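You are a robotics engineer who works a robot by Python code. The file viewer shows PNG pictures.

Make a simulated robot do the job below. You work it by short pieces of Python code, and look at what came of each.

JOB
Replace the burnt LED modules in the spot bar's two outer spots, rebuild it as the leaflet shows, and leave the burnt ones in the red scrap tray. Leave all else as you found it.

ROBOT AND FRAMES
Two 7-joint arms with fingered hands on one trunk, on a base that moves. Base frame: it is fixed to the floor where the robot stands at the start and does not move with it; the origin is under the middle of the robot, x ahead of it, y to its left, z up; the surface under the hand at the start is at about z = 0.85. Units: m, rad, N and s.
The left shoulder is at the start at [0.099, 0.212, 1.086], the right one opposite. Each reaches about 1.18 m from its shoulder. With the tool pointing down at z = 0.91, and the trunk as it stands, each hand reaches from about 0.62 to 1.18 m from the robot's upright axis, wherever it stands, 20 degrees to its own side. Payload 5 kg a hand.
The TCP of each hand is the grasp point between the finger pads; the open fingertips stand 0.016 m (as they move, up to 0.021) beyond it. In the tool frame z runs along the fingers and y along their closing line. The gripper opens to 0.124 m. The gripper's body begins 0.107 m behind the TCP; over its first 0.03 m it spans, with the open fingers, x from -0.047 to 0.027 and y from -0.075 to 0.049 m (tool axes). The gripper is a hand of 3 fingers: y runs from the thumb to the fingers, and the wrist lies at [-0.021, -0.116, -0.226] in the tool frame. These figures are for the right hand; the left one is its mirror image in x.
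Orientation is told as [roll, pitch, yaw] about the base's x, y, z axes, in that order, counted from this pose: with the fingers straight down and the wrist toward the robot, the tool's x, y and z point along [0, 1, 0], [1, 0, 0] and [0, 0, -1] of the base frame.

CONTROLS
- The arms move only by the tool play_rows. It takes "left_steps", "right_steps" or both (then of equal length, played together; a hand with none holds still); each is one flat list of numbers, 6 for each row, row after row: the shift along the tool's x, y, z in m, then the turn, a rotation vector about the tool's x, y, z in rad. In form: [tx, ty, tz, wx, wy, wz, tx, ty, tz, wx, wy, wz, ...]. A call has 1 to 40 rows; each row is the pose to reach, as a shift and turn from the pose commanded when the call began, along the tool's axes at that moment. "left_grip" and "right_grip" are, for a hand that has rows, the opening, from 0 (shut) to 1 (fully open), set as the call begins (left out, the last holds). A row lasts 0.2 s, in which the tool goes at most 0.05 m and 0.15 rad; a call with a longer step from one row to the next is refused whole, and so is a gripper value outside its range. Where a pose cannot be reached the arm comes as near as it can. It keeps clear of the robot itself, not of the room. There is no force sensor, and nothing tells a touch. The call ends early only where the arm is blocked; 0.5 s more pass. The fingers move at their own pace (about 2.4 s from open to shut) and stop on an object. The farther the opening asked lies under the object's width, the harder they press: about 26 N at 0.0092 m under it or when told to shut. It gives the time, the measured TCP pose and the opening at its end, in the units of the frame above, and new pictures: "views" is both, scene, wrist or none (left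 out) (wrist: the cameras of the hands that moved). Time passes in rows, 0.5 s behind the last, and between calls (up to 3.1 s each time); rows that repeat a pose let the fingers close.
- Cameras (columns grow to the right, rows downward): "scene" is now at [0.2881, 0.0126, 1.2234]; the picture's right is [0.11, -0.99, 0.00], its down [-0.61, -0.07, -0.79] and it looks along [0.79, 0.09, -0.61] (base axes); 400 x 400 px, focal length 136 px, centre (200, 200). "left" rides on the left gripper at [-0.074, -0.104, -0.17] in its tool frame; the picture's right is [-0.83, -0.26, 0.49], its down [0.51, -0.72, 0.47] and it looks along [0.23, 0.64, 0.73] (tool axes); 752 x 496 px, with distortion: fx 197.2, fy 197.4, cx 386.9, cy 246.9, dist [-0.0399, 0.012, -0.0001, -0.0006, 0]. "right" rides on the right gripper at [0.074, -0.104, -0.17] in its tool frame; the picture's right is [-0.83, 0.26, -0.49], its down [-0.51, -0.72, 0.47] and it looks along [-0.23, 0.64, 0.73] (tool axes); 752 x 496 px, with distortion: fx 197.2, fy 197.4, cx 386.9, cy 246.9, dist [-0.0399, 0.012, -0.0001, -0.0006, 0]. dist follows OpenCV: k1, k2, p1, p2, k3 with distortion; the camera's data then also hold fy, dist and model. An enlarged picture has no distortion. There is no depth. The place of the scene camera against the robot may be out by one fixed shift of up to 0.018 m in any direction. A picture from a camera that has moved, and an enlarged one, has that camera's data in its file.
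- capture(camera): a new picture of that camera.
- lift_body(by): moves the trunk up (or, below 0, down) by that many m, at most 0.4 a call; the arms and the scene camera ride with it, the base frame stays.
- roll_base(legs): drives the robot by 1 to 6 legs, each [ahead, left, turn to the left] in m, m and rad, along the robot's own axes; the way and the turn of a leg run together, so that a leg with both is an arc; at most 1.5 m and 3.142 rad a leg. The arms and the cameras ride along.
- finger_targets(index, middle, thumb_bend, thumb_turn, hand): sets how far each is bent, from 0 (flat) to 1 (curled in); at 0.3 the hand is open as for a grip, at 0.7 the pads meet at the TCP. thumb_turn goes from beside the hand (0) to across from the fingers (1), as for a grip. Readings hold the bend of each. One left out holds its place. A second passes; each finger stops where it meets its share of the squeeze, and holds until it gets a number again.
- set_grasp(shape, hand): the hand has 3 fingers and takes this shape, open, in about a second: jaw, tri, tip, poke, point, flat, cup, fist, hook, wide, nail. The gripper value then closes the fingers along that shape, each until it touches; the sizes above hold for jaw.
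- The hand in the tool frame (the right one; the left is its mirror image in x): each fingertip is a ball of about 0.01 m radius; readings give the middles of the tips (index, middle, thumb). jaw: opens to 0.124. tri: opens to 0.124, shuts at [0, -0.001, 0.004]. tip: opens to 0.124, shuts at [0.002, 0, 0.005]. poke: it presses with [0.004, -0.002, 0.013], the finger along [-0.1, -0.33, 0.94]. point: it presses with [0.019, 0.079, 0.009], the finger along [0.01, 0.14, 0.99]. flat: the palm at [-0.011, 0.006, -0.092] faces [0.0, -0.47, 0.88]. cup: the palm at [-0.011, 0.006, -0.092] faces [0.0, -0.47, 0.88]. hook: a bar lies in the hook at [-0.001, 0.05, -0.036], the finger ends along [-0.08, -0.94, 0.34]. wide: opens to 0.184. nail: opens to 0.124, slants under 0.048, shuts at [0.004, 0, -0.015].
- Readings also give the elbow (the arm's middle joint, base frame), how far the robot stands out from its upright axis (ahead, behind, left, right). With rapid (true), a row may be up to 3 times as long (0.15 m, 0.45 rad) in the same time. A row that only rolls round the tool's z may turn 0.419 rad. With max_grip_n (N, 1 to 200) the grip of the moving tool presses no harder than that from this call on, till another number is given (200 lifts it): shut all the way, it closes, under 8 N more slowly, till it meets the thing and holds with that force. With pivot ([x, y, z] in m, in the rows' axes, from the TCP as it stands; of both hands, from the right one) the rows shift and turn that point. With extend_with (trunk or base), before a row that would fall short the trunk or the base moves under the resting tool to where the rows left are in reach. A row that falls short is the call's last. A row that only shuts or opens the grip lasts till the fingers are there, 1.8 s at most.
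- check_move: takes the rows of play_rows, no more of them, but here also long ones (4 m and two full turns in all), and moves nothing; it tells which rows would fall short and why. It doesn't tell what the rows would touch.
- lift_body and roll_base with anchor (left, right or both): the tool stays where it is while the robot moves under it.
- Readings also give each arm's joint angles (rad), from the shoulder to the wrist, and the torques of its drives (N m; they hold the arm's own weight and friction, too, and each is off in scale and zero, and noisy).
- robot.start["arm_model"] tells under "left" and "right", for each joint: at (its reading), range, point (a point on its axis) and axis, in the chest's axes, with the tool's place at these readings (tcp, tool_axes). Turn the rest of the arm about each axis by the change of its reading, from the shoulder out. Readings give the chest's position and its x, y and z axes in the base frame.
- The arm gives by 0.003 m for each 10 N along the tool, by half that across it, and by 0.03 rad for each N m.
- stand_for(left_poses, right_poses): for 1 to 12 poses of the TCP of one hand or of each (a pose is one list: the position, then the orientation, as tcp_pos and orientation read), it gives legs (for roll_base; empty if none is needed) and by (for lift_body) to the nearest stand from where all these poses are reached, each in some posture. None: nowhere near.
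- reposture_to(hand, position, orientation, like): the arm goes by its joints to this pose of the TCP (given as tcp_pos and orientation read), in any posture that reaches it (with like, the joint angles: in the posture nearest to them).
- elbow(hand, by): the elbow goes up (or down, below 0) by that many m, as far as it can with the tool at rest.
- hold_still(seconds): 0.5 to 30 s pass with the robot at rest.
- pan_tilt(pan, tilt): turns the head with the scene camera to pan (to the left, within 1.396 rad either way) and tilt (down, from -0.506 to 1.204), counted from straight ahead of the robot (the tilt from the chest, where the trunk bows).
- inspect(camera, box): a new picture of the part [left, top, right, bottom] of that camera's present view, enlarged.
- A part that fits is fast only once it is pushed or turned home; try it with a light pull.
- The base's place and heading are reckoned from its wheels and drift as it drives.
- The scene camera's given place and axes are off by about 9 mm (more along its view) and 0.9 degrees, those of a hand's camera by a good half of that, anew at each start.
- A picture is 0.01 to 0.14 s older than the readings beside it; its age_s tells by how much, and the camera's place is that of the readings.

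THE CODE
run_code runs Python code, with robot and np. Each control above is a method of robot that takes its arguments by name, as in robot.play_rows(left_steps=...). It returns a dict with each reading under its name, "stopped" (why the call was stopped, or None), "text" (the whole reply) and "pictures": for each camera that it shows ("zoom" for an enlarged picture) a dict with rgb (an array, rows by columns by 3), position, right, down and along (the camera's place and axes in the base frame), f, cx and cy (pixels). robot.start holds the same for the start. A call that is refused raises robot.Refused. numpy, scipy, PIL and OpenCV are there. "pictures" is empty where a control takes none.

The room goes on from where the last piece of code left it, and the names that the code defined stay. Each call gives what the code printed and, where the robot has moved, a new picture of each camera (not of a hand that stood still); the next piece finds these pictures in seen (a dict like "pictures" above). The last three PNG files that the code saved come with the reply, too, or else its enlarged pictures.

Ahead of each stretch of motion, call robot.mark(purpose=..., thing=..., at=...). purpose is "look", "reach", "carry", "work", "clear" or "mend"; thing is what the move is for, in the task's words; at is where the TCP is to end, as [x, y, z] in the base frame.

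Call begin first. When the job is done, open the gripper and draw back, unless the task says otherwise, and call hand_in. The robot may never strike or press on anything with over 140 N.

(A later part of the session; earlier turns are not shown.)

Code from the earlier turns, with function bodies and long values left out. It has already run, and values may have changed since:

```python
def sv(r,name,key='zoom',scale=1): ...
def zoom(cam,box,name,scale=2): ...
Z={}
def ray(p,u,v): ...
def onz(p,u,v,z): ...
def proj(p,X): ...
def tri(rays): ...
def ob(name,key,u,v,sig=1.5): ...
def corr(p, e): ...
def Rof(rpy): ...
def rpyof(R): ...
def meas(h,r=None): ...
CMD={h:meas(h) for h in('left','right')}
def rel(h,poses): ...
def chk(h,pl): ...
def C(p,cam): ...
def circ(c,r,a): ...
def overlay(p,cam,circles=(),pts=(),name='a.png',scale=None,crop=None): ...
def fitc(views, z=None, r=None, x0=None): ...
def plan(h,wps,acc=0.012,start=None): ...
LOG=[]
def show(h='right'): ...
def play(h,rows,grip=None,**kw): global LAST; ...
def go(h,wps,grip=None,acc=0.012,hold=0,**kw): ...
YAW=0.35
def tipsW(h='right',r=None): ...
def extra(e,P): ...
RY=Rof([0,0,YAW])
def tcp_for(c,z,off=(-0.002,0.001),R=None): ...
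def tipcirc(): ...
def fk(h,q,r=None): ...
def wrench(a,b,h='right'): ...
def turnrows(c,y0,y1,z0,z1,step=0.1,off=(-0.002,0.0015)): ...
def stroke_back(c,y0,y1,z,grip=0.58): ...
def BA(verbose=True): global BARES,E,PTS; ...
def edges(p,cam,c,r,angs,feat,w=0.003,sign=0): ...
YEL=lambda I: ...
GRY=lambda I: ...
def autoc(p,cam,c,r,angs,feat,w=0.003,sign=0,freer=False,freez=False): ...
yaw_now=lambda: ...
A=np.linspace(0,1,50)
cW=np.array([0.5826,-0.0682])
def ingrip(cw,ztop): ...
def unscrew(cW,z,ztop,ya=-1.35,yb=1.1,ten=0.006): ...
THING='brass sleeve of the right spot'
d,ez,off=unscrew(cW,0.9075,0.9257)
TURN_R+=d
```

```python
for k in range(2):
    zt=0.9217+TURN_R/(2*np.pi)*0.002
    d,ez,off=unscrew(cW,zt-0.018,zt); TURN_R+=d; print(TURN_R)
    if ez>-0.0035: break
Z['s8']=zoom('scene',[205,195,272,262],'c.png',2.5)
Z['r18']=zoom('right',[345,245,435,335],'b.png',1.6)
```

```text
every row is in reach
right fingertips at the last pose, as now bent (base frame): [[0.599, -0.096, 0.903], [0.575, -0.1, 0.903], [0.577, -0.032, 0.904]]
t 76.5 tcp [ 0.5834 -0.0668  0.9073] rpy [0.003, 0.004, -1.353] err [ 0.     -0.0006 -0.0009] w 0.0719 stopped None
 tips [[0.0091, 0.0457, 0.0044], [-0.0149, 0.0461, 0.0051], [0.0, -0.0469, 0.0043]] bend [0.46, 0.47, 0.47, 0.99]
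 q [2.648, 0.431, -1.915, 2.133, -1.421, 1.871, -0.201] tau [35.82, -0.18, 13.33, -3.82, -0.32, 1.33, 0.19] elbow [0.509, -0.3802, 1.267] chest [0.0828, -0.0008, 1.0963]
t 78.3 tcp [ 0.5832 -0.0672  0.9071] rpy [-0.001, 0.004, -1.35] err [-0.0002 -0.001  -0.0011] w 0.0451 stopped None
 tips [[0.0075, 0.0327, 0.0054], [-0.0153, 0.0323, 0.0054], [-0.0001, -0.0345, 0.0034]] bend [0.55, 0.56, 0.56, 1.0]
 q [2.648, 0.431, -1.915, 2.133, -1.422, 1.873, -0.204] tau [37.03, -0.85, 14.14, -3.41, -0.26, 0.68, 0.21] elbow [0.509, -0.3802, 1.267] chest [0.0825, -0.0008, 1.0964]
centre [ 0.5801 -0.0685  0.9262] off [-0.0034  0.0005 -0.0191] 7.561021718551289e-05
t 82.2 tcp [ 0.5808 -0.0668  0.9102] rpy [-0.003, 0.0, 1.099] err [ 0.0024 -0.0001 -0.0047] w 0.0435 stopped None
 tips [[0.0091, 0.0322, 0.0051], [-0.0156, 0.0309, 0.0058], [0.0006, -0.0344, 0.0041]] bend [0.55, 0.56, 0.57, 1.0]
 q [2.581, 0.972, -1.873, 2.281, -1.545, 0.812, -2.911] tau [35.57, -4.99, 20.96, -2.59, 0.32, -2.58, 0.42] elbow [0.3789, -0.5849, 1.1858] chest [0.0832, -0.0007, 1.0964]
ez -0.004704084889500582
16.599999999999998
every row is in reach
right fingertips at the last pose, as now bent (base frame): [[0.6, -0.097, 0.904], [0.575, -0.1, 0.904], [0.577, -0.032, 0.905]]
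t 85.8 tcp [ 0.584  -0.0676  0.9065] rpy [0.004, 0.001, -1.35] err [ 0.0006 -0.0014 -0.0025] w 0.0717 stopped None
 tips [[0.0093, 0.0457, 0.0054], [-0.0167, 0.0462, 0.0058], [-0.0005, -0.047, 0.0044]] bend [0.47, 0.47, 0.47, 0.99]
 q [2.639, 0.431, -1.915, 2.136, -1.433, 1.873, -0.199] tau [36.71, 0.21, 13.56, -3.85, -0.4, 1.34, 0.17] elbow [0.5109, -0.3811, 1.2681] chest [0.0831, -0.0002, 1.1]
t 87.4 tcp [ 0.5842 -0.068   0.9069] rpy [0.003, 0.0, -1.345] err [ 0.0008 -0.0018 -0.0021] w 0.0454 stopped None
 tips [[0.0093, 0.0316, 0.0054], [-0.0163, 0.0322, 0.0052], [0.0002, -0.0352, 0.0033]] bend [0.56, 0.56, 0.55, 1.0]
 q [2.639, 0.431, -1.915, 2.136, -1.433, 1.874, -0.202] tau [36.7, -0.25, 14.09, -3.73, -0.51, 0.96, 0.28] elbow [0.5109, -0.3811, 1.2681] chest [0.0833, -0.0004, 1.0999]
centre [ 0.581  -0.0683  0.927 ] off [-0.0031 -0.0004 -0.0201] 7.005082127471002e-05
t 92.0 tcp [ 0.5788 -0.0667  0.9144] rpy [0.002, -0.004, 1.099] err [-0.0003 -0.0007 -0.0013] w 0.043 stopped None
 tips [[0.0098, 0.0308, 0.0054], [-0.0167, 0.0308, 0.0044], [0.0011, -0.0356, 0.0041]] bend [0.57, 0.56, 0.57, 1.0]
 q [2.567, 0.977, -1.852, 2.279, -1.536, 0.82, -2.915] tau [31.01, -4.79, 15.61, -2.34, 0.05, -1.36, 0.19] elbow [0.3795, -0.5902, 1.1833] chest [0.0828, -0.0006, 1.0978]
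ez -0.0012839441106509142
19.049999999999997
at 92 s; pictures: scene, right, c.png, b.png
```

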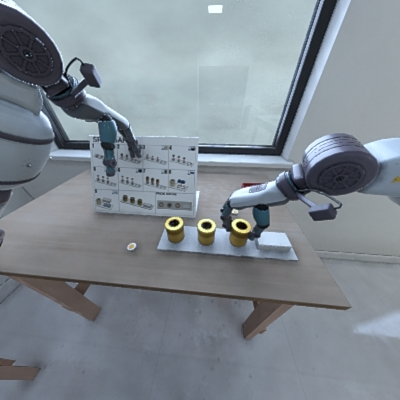

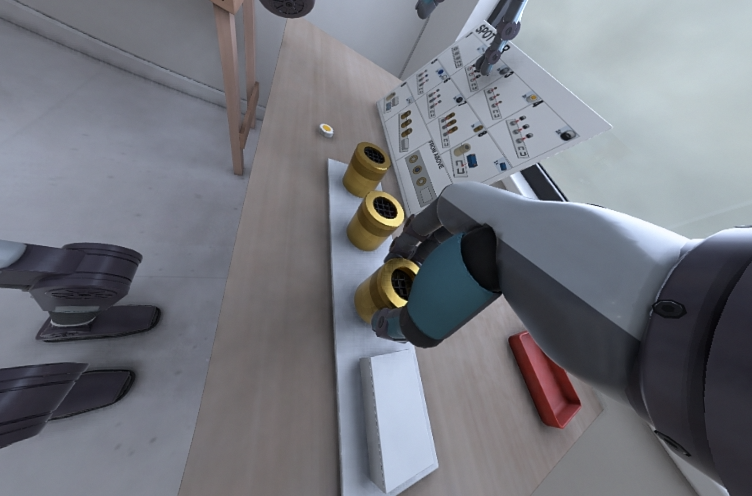

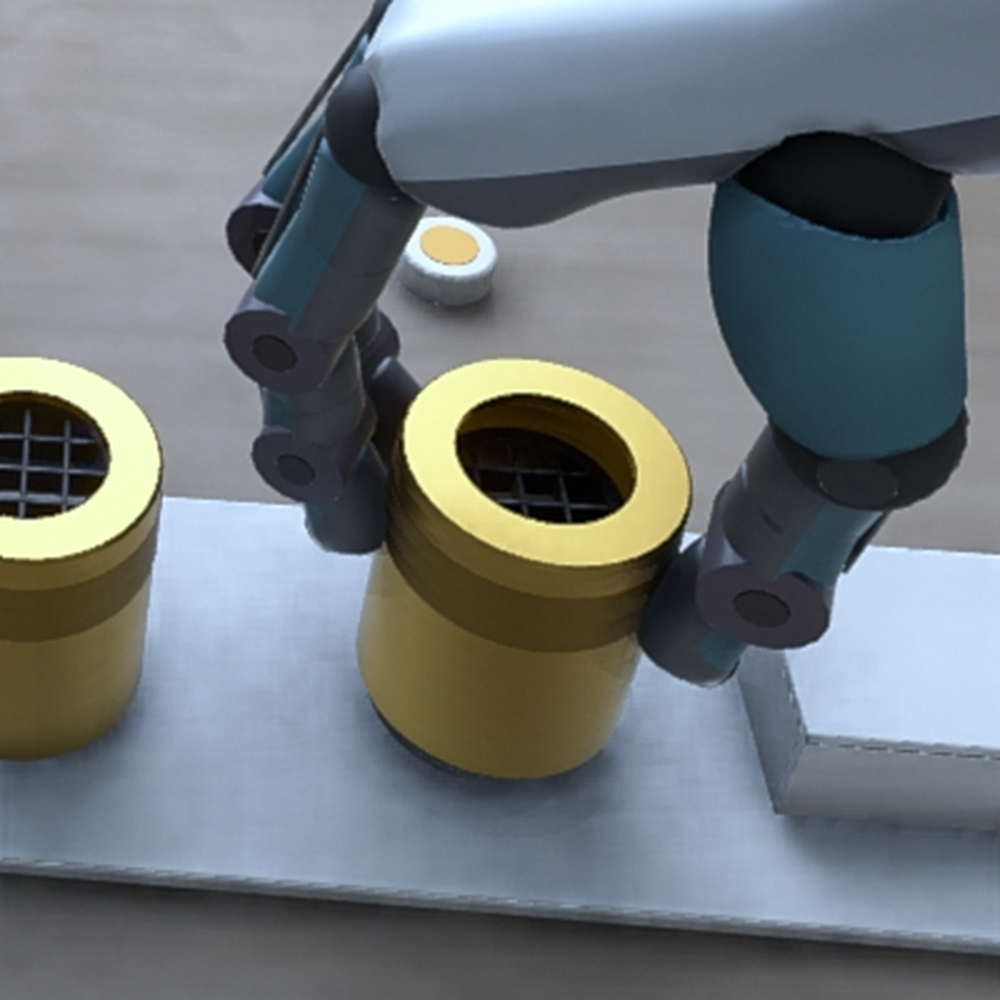

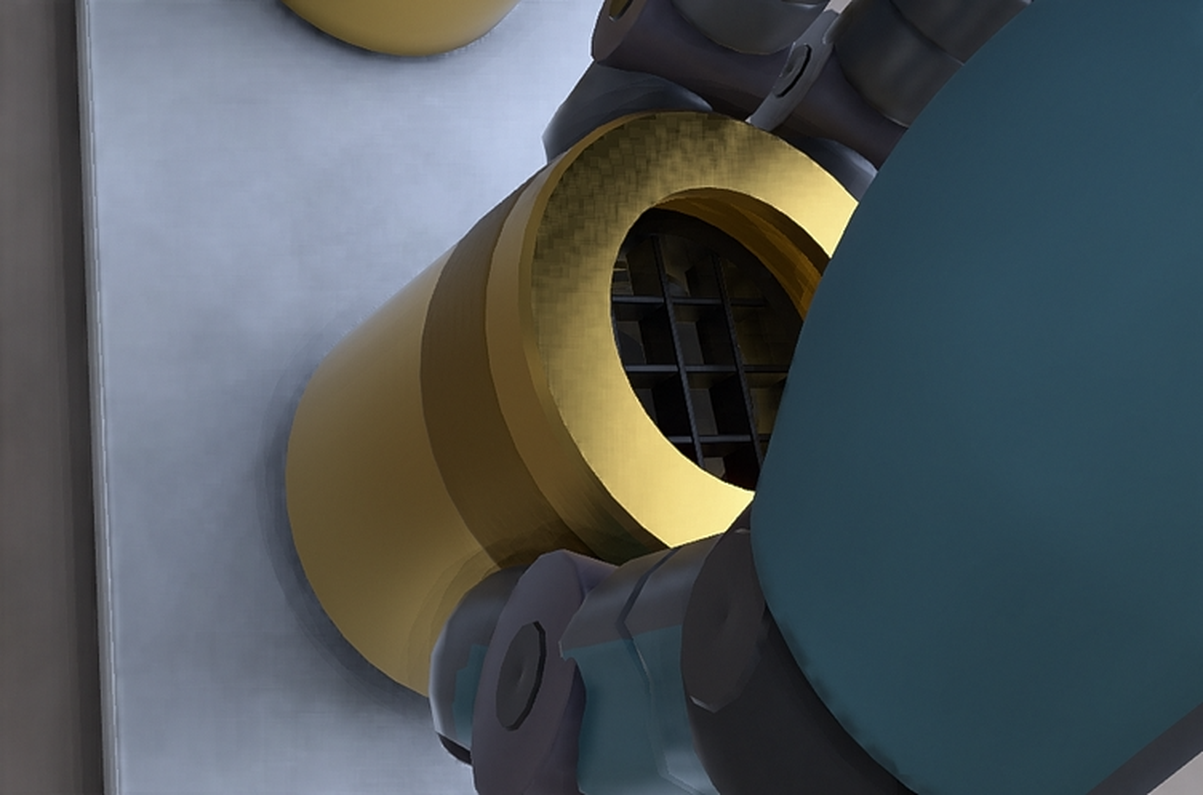

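```python
p=CMD['right'][0].copy()
PARK_S=np.array([0.712,-0.19])
gS=tcp_for(PARK_S,0.905)
robot.mark(purpose='carry',thing=THING,at=list(tcp_for(PARK_S,0.898)))
p1=p+[0.001,0.0005,0]
go('right',[(p1+[0,0,0.02],1.1,0.008,0.005),(np.r_[p1[:2],1.0],1.08,0.018,0.018),(np.r_[gS[:2],0.985],YAW,0.04,0.04),(gS,YAW,0.025)])
Z['s11']=zoom('scene',[205,195,272,262],'a.png',2.5)
Z['r19']=zoom('right',[335,240,445,345],'b.png',1.6)
Z['r20']=zoom('right',[120,230,280,340],'c.png',1.6)
```

```text
t 96.8 tcp [ 0.7112 -0.1891  0.9054] rpy [0.003, 0.002, 0.349] err [ 0.0008 -0.0006  0.0004] w 0.0426 stopped None
 tips [[0.0103, 0.0302, 0.0051], [-0.0167, 0.0308, 0.0044], [-0.0011, -0.0372, 0.0038]] bend [0.57, 0.56, 0.57, 1.0]
 q [2.548, 1.051, -1.881, 2.117, -1.895, 1.0, -2.3] tau [32.3, -6.74, 17.44, -1.91, -0.56, -1.09, 0.16] elbow [0.3521, -0.6115, 1.1673] chest [0.0829, 0.001, 1.0979]
at 97 s; pictures: scene, right, a.png, b.png, c.png
```

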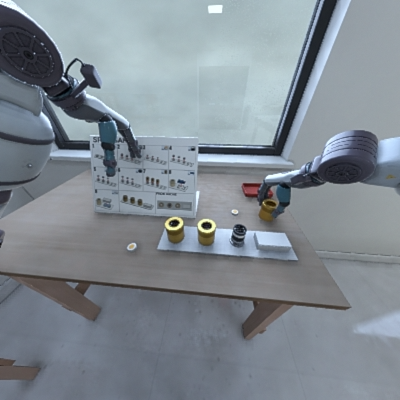

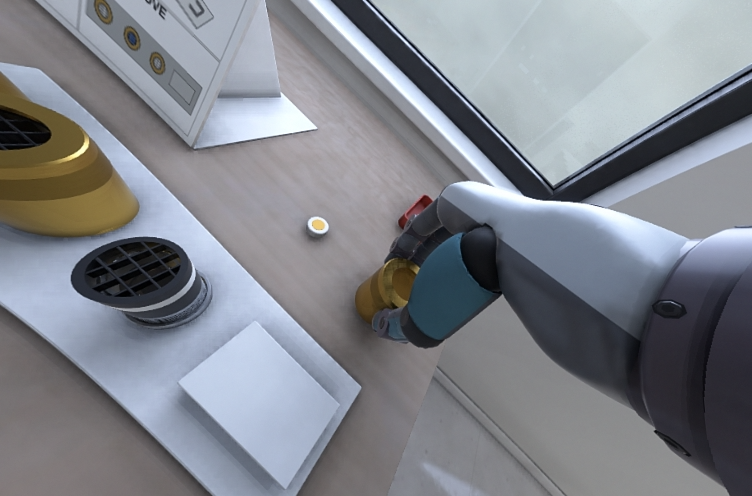

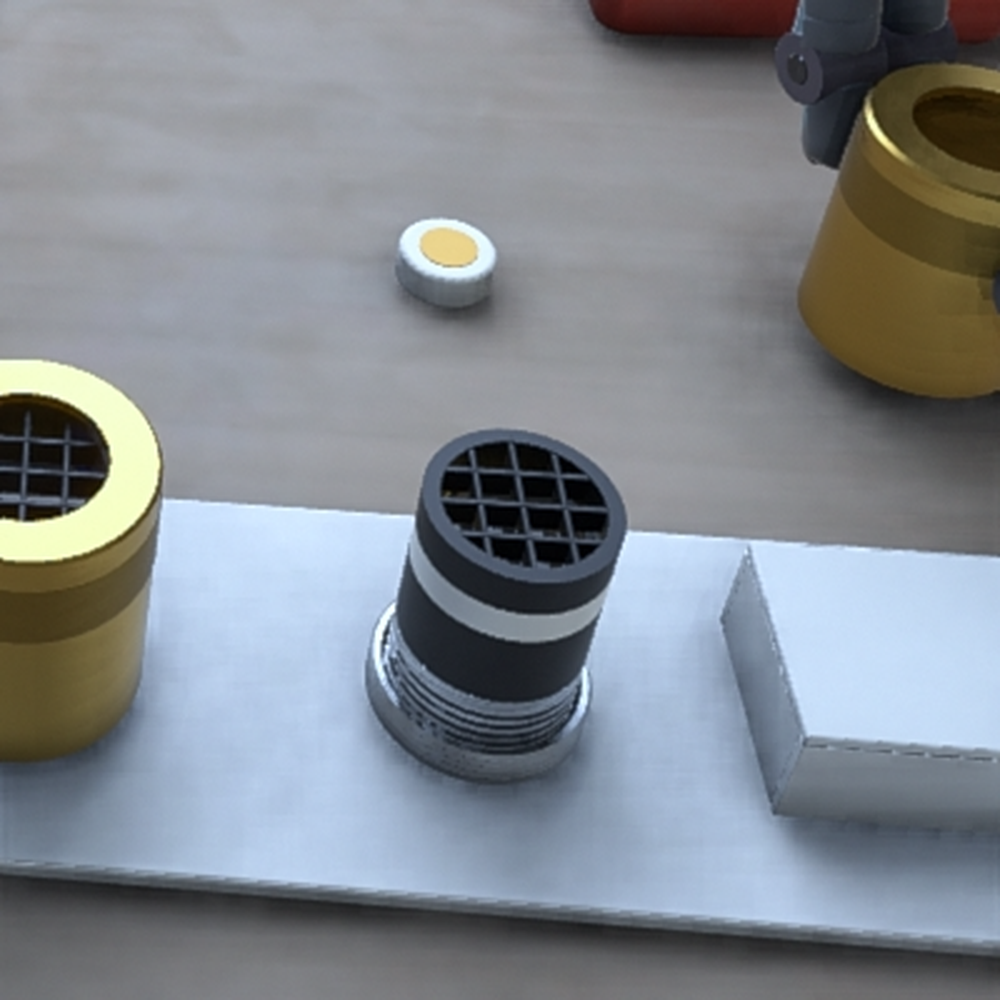

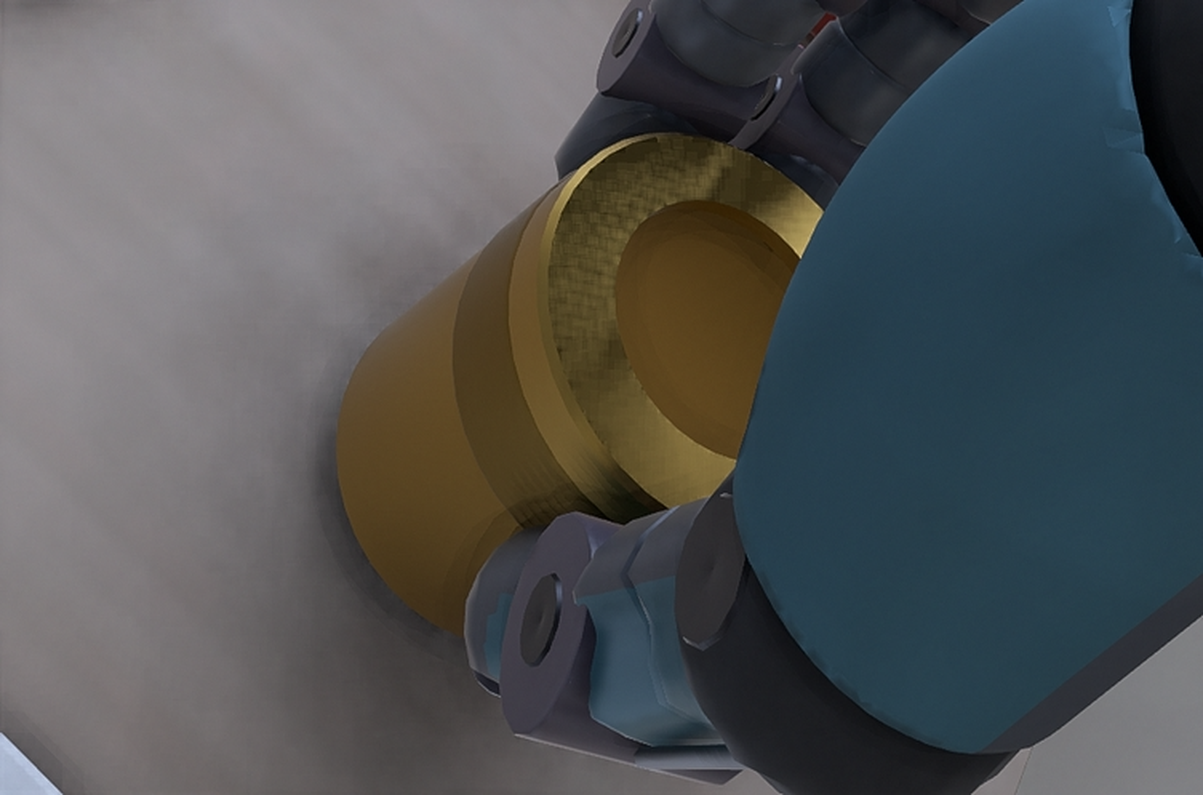

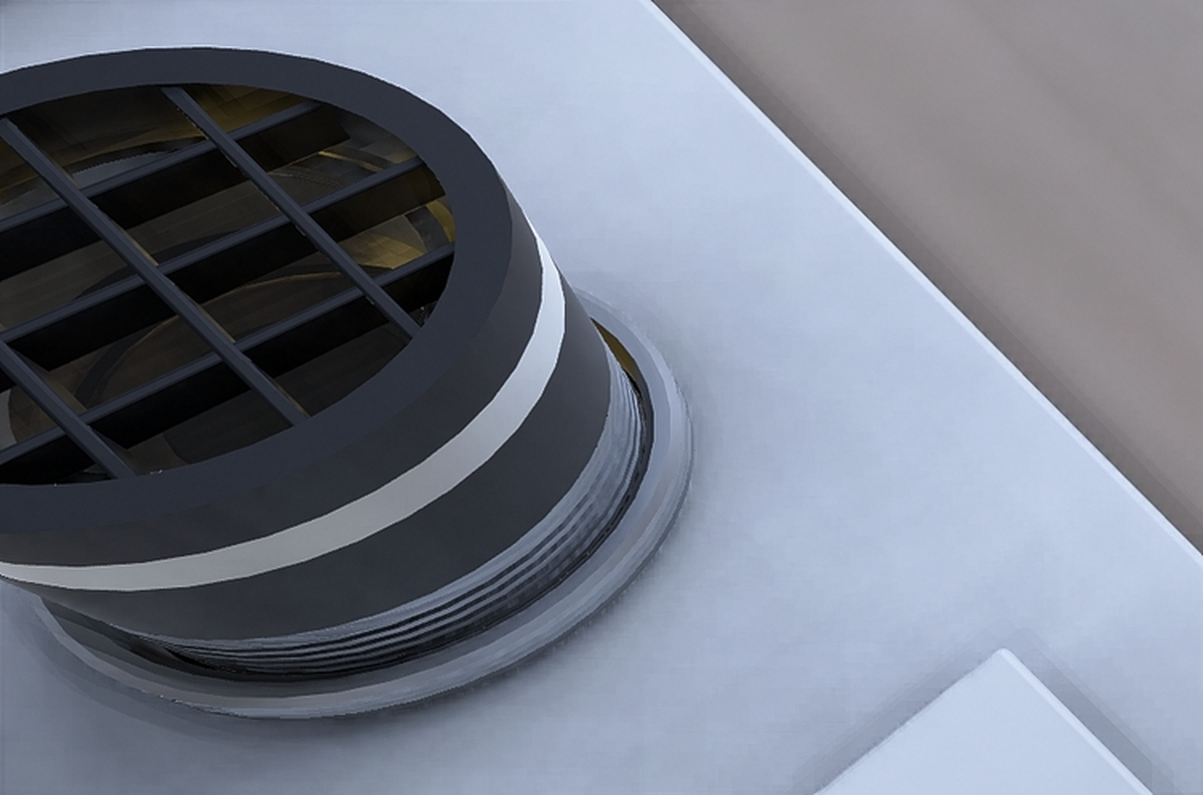

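```python
p=CMD['right'][0].copy()
go('right',[(np.r_[p[:2],0.897],YAW,0.003)],acc=0.003)
print(wrench(LOG[-2],LOG[-1]))
AA=np.linspace(0,2*np.pi,90,endpoint=False)
print('top scene',autoc(Z['s11'],'scene',[0.582,-0.068,0.9176],0.020,AA[(AA<1.5)|(AA>4.8)],GRY,0.003,1,freer=True))
print('top inner r',autoc(Z['r20'],'right',[0.582,-0.068,0.9176],0.0165,AA,GRY,0.003,1,freer=True))
def zfront(p,cam,c,r,u,v,sc):
    o,d=ray(C(p,cam),u/sc,v/sc); oc=o[:2]-c[:2]; a=d[:2]@d[:2]; b=2*oc@d[:2]; t=(-b-np.sqrt(b*b-4*a*(oc@oc-r*r)))/(2*a); return (o+t*d)[2]
cs=np.array([0.5815,-0.068])
for n,u,v,r in [('top',535,582,0.02),('grid bottom',530,613,0.02),('lens bottom',525,643,0.02),('refl bottom',515,702,0.02),('ring top',500,760,0.024),('ring bottom',498,781,0.024)]: print(n,zfront(Z['s11'],'scene',cs,r,u,v,2.5))
for n,u,v,r in [('top',300,468,0.02),('grid bottom',320,510,0.02),('lens bottom',332,545,0.02),('refl bottom',360,620,0.02),('ring top',420,688,0.024),('ring bottom',425,704,0.024)]: print(n,zfront(Z['r20'],'right',cs,r,u,v,1.6))
overlay(Z['r20'],'right',[np.r_[cs,z,0.02] for z in (0.9176,0.9096,0.9016,0.88)]+[np.r_[cs,z,0.024] for z in (0.8546,0.8626)],name='a.png')
overlay(Z['s11'],'scene',[np.r_[cs,z,0.02] for z in (0.9176,0.9096,0.9016,0.88)]+[np.r_[cs,z,0.024] for z in (0.8546,0.8626)],name='b.png')
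```

```text
t 97.9 tcp [ 0.712  -0.1895  0.8957] rpy [0.003, 0.002, 0.351] err [ 0.0016 -0.001  -0.0013] w 0.0429 stopped None
 tips [[0.0103, 0.0302, 0.0051], [-0.0167, 0.0308, 0.0044], [0.0001, -0.036, 0.0041]] bend [0.57, 0.56, 0.57, 1.0]
 q [2.534, 1.051, -1.885, 2.117, -1.911, 0.991, -2.293] tau [32.44, -5.87, 17.34, -1.75, -0.7, -1.12, 0.23] elbow [0.3541, -0.6136, 1.1624] chest [0.083, 0.001, 1.0979]
[-1.7766 -1.3874 -0.3585  0.3445 -0.6232 -0.0961]
top scene (array([ 0.5816, -0.0673,  0.9176]), np.float64(0.020104430947079345), 8.829570019865292e-05, 43)
top inner r (array([ 0.5809, -0.0664,  0.9176]), np.float64(0.016820129349137455), 2.3161287091432933e-05, 55)
top 0.9177004533547399
grid bottom 0.908376268045076
lens bottom 0.8990641049535137
refl bottom 0.8798715892776638
ring top 0.8655616254907796
ring bottom 0.858195893298491
top 0.9207943020940319
grid bottom 0.9118884692926513
lens bottom 0.903873014180408
refl bottom 0.8824296813550756
ring top 0.8677417374968449
ring bottom 0.8609660895109217
at 98 s; pictures: scene, right, a.png, b.png
```

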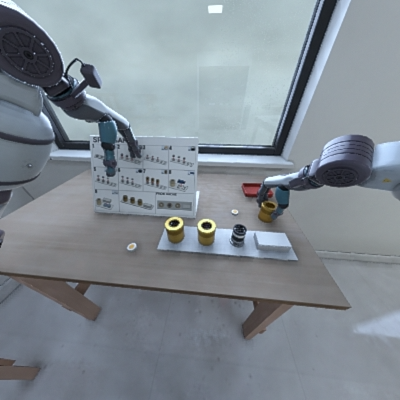

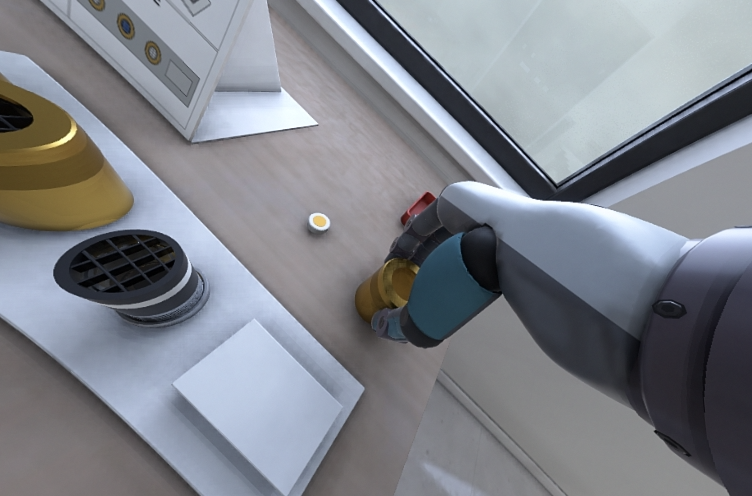

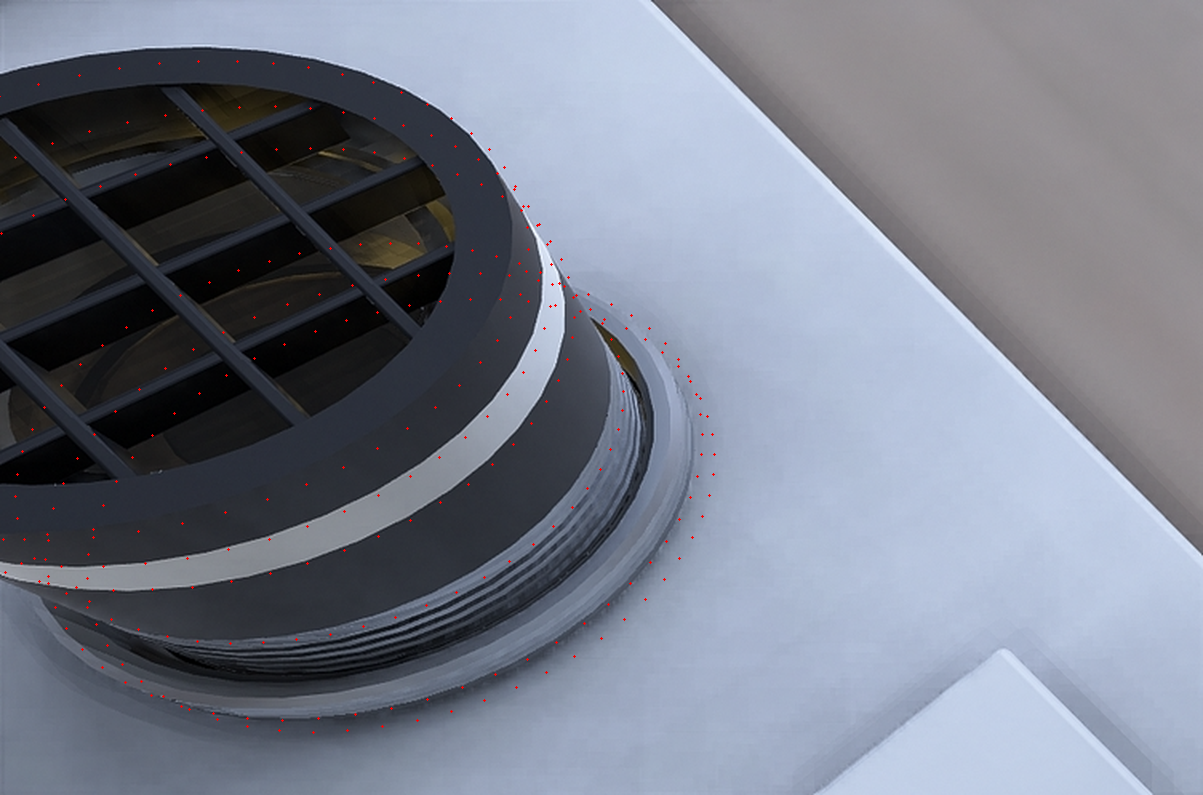

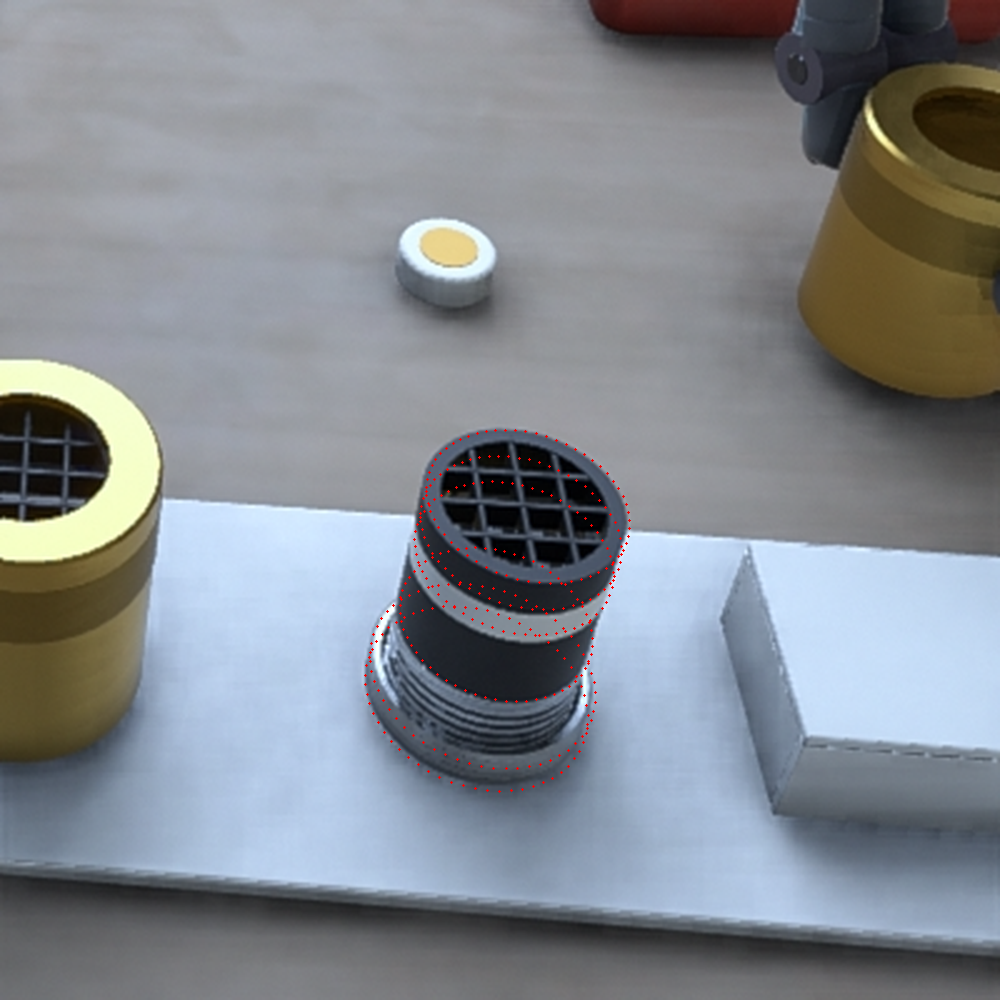

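```python
Z['s12']=zoom('scene',[235,175,302,242],'a.png',2.5)
Z['r21']=zoom('right',[335,240,445,345],'b.png',1.6)
pm,Rm=meas('right')
for k,zt in (('r19',0.9054+0.018),('r21',pm[2]+0.018)):
    c,r,res,n=autoc(Z[k],'right',[0.7115,-0.193,zt],0.0172,YAW+0.2+A*3.3,GRY,0.003,0,freez=True); print(k,c,res)
    print(autoc(Z[k],'right',[c[0],c[1],c[2]-0.066],0.028,YAW+1.3+A*1.8,YEL,0.004,-1,freez=True))
Z['l6']=zoom('left',[600,110,751,240],'c.png',1.6)
```

```text
r19 [ 0.709  -0.1927  0.9264] 4.490208800535071e-05
(array([ 0.7095, -0.1924,  0.8612]), 0.028, 4.1588718998650936e-05, 50)
r21 [ 0.7086 -0.1928  0.918 ] 4.875777996409501e-05
(array([ 0.7092, -0.1925,  0.8524]), 0.028, 4.636128351770061e-05, 50)
at 98 s; pictures: a.png, b.png, c.png
```

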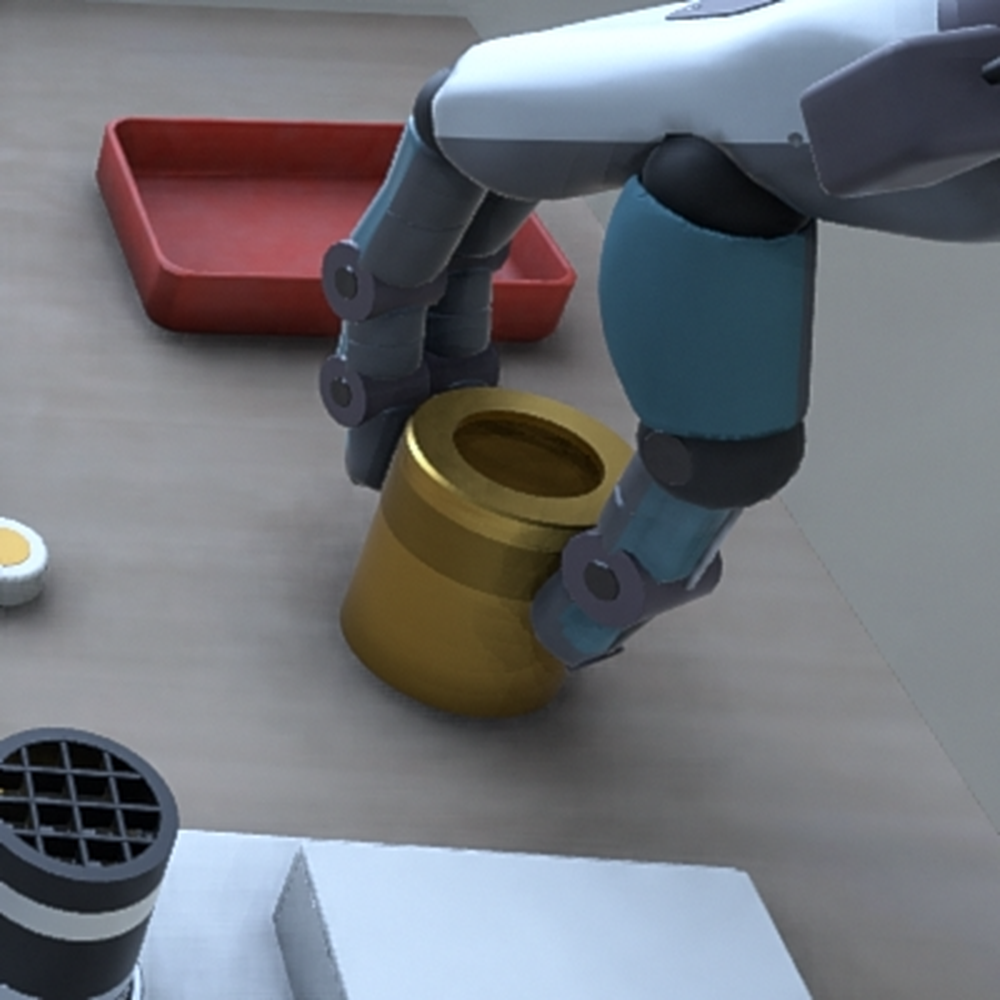

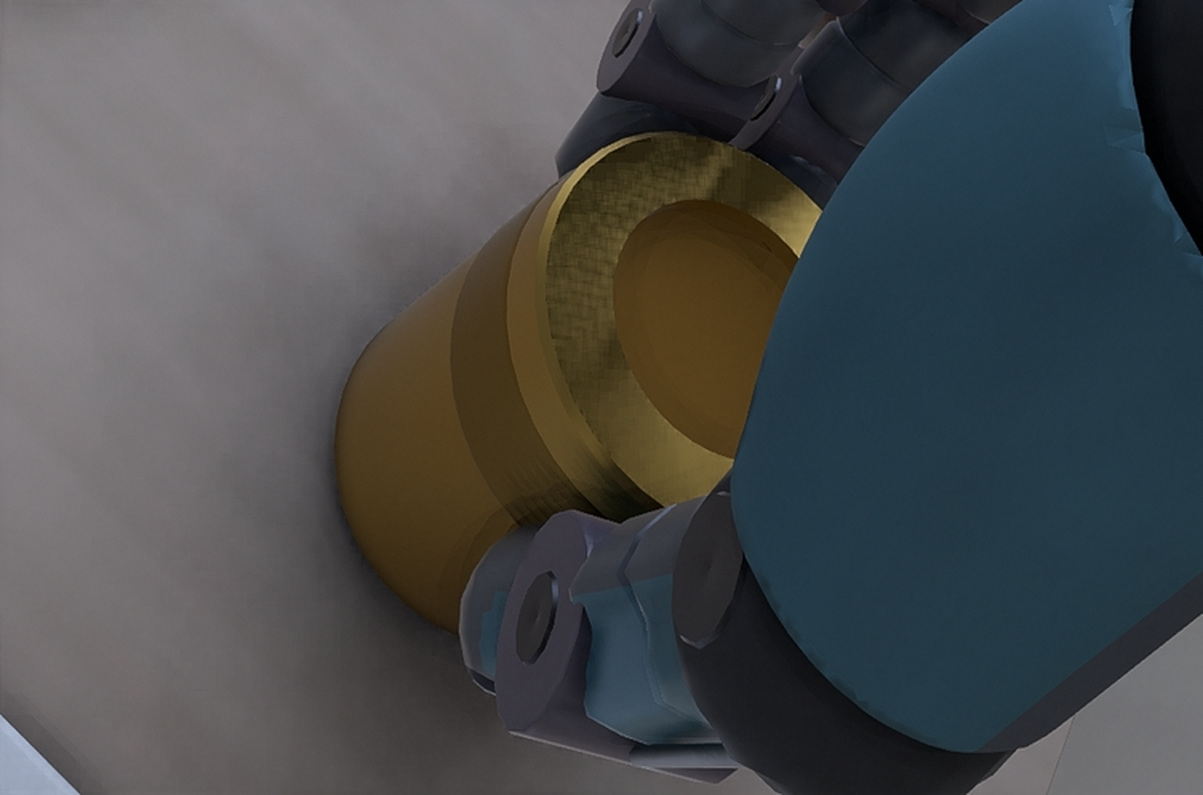

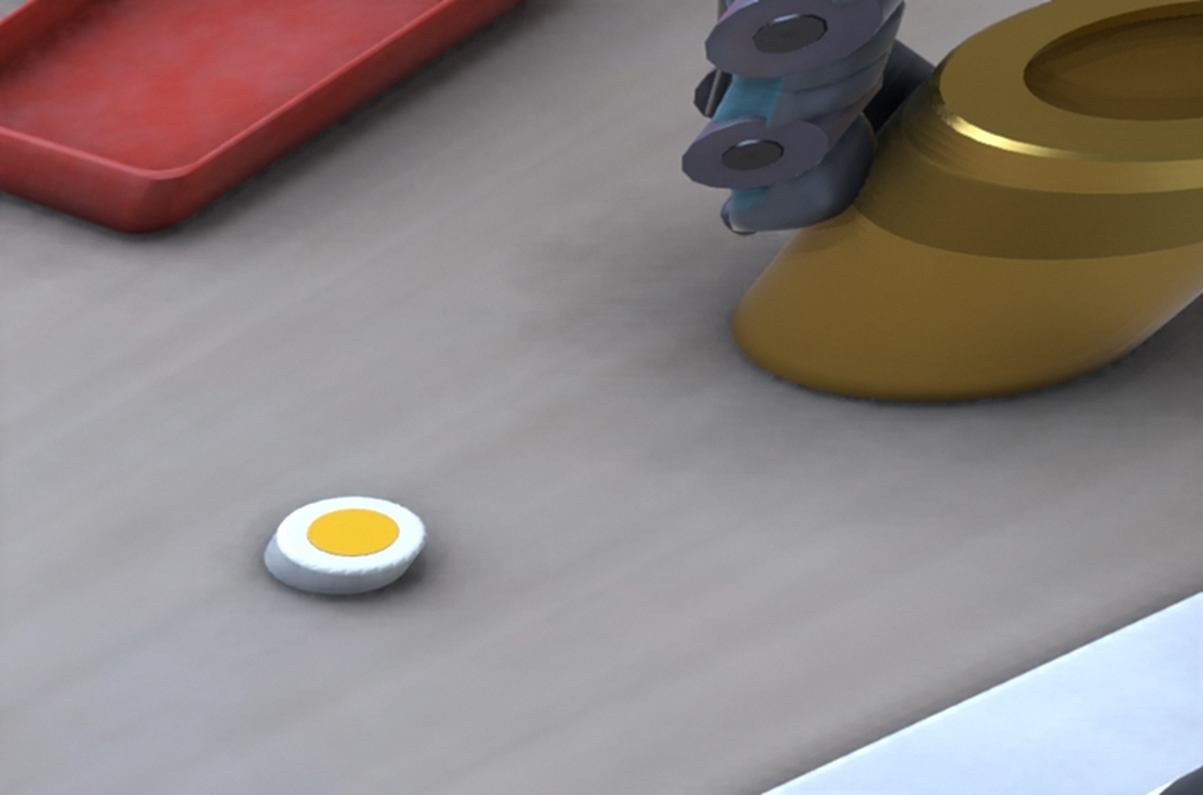

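```python
p=CMD['right'][0].copy()
play('right',[(p-[0,0,dz],RY) for dz in (0.002,0.0035)])
print(wrench(LOG[-2],LOG[-1]))
Z['r22']=robot.inspect(camera='right',box=[335,240,445,345])['pictures']['zoom']
pm,Rm=meas('right')
c,r,res,n=autoc(Z['r22'],'right',[0.7086,-0.193,0.916],0.0172,YAW+0.2+A*3.3,GRY,0.003,0,freez=True); print(c,res)
print(autoc(Z['r22'],'right',[c[0],c[1],c[2]-0.066],0.028,YAW+1.3+A*1.8,YEL,0.004,-1,freez=True))
Z['r23']=zoom('right',[40,210,240,342],'a.png',1.6)
Z['r24']=zoom('right',[270,180,370,260],'b.png',1.6)
```

```text
t 98.5 tcp [ 0.7117 -0.188   0.8948] rpy [0.003, 0.001, 0.349] err [0.0013 0.0005 0.0013] w 0.0431 stopped None
 tips [[0.0103, 0.0302, 0.0051], [-0.0167, 0.0308, 0.0044], [0.0001, -0.036, 0.0041]] bend [0.57, 0.56, 0.57, 1.0]
 q [2.531, 1.049, -1.885, 2.119, -1.918, 0.99, -2.288] tau [29.77, -5.37, 15.45, -1.84, -0.66, -0.62, 0.13] elbow [0.3578, -0.6103, 1.1607] chest [0.0826, 0.0011, 1.098]
[ 0.1876 -0.8774 -3.8176  0.0154 -0.0621  0.0045]
[ 0.7065 -0.1905  0.9158] 3.5749715106257046e-05
(array([ 0.7085, -0.191 ,  0.8486]), 0.028, 2.7433401756808695e-05, 50)
at 99 s; pictures: scene, a.png, b.png
```

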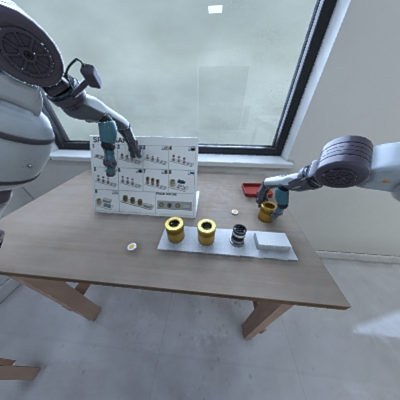

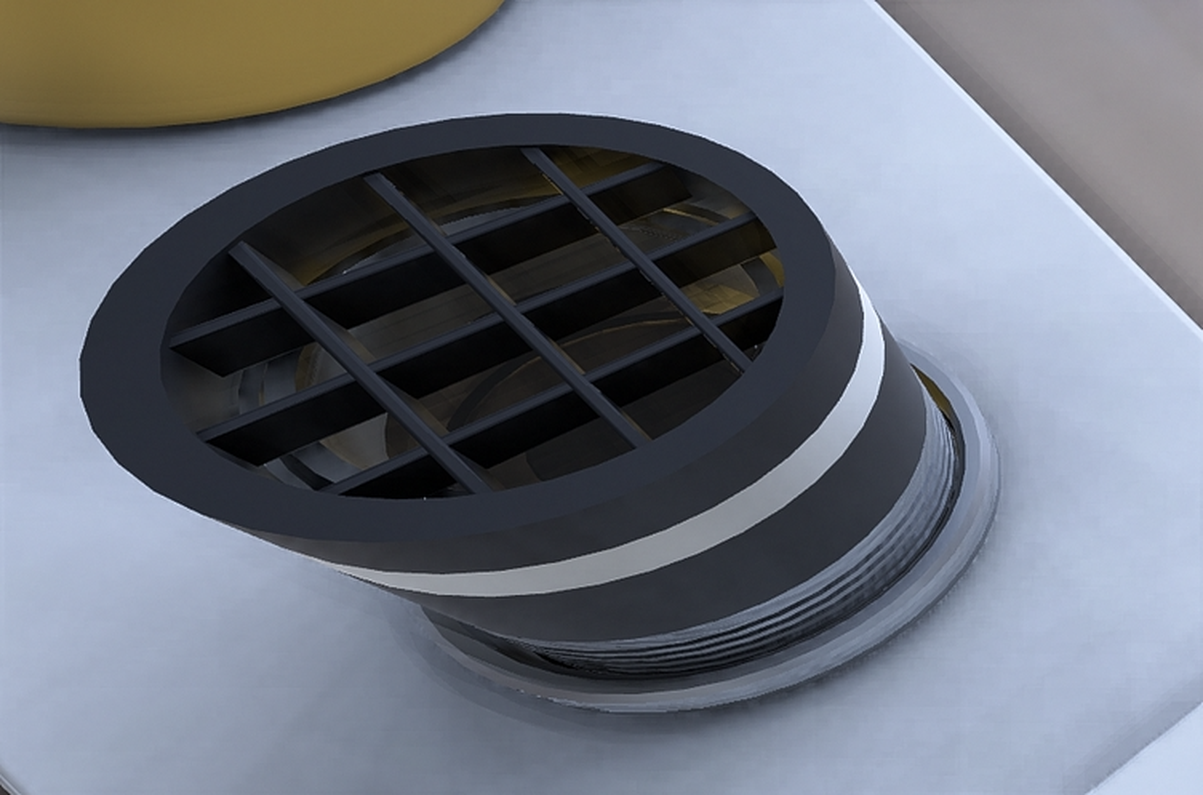

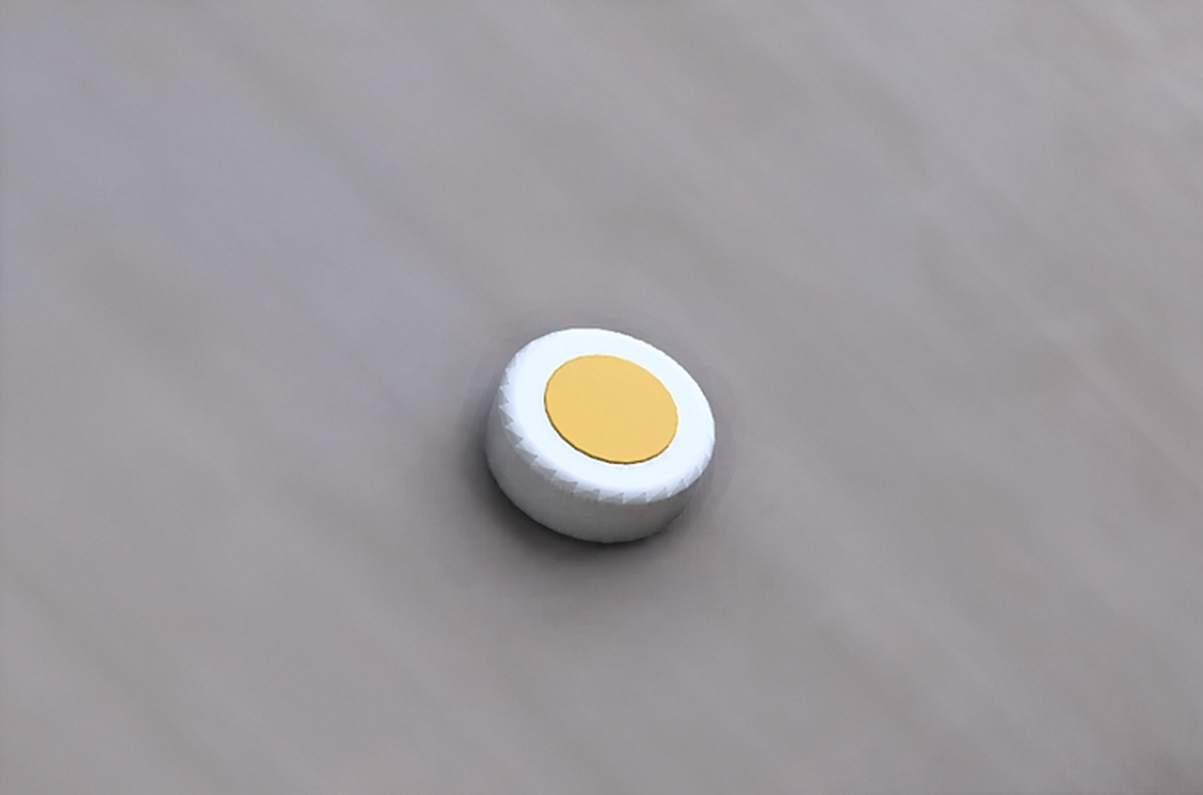

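```python
cP_sleeve=np.array([0.708,-0.191])
cK=np.array([0.5814,-0.0670])
p=CMD['right'][0].copy()
robot.mark(purpose='clear',thing=THING,at=list(p+[0,0,0.06]))
play('right',[(p+[0,0,0.001],RY)]*3,grip=0.58)
gK=tcp_for(cK-[0.0008,-0.0004],0.942)
robot.mark(purpose='reach',thing='reflector with lens and grid, right spot',at=list(tcp_for(cK,0.894)))
go('right',[(np.r_[p[:2],0.972],YAW,0.03,0.028),(np.r_[gK[:2],0.972],YAW,0.045,0.028),(gK,YAW,0.03)])
Z['r25']=zoom('right',[335,250,425,340],'a.png',1.6)
Z['s13']=zoom('scene',[205,185,272,252],'b.png',2.5)
print(autoc(Z['r25'],'right',np.r_[cK,0.9176],0.0168,AA,GRY,0.002,1,freer=True))
print(autoc(Z['r23'],'right',np.r_[cK,0.9176],0.0168,AA,GRY,0.002,1,freer=True))
```

```text
t 100.6 tcp [ 0.7117 -0.1885  0.894 ] rpy [0.003, 0.002, 0.351] err [ 0.0013 -0.     -0.0005] w 0.0712 stopped None
 tips [[0.0079, 0.0459, 0.005], [-0.0159, 0.046, 0.0046], [0.0002, -0.047, 0.0026]] bend [0.47, 0.47, 0.48, 1.0]
 q [2.531, 1.049, -1.885, 2.119, -1.918, 0.99, -2.288] tau [31.73, -6.08, 16.71, -1.62, -0.64, -0.93, 0.16] elbow [0.3567, -0.6097, 1.1598] chest [0.0829, 0.001, 1.098]
t 103.2 tcp [ 0.5803 -0.0651  0.9405] rpy [0.003, 0.002, 0.351] err [ 0.0013 -0.     -0.0015] w 0.0711 stopped None
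 tips [[0.0079, 0.0459, 0.005], [-0.0153, 0.0449, 0.0047], [0.0002, -0.047, 0.0026]] bend [0.47, 0.47, 0.48, 1.0]
 q [2.58, 0.89, -1.756, 2.41, -1.946, 1.232, -1.868] tau [29.42, -3.88, 14.09, -3.09, -1.02, -0.59, 0.2] elbow [0.4073, -0.5589, 1.2014] chest [0.0828, 0.001, 1.0982]
(array([ 0.5805, -0.0671,  0.9176]), np.float64(0.01663500705746634), 4.56329325472897e-05, 84)
(array([ 0.5821, -0.0665,  0.9176]), np.float64(0.017229017533767283), 0.0003410682119034305, 57)
at 103 s; pictures: scene, right, a.png, b.png
```

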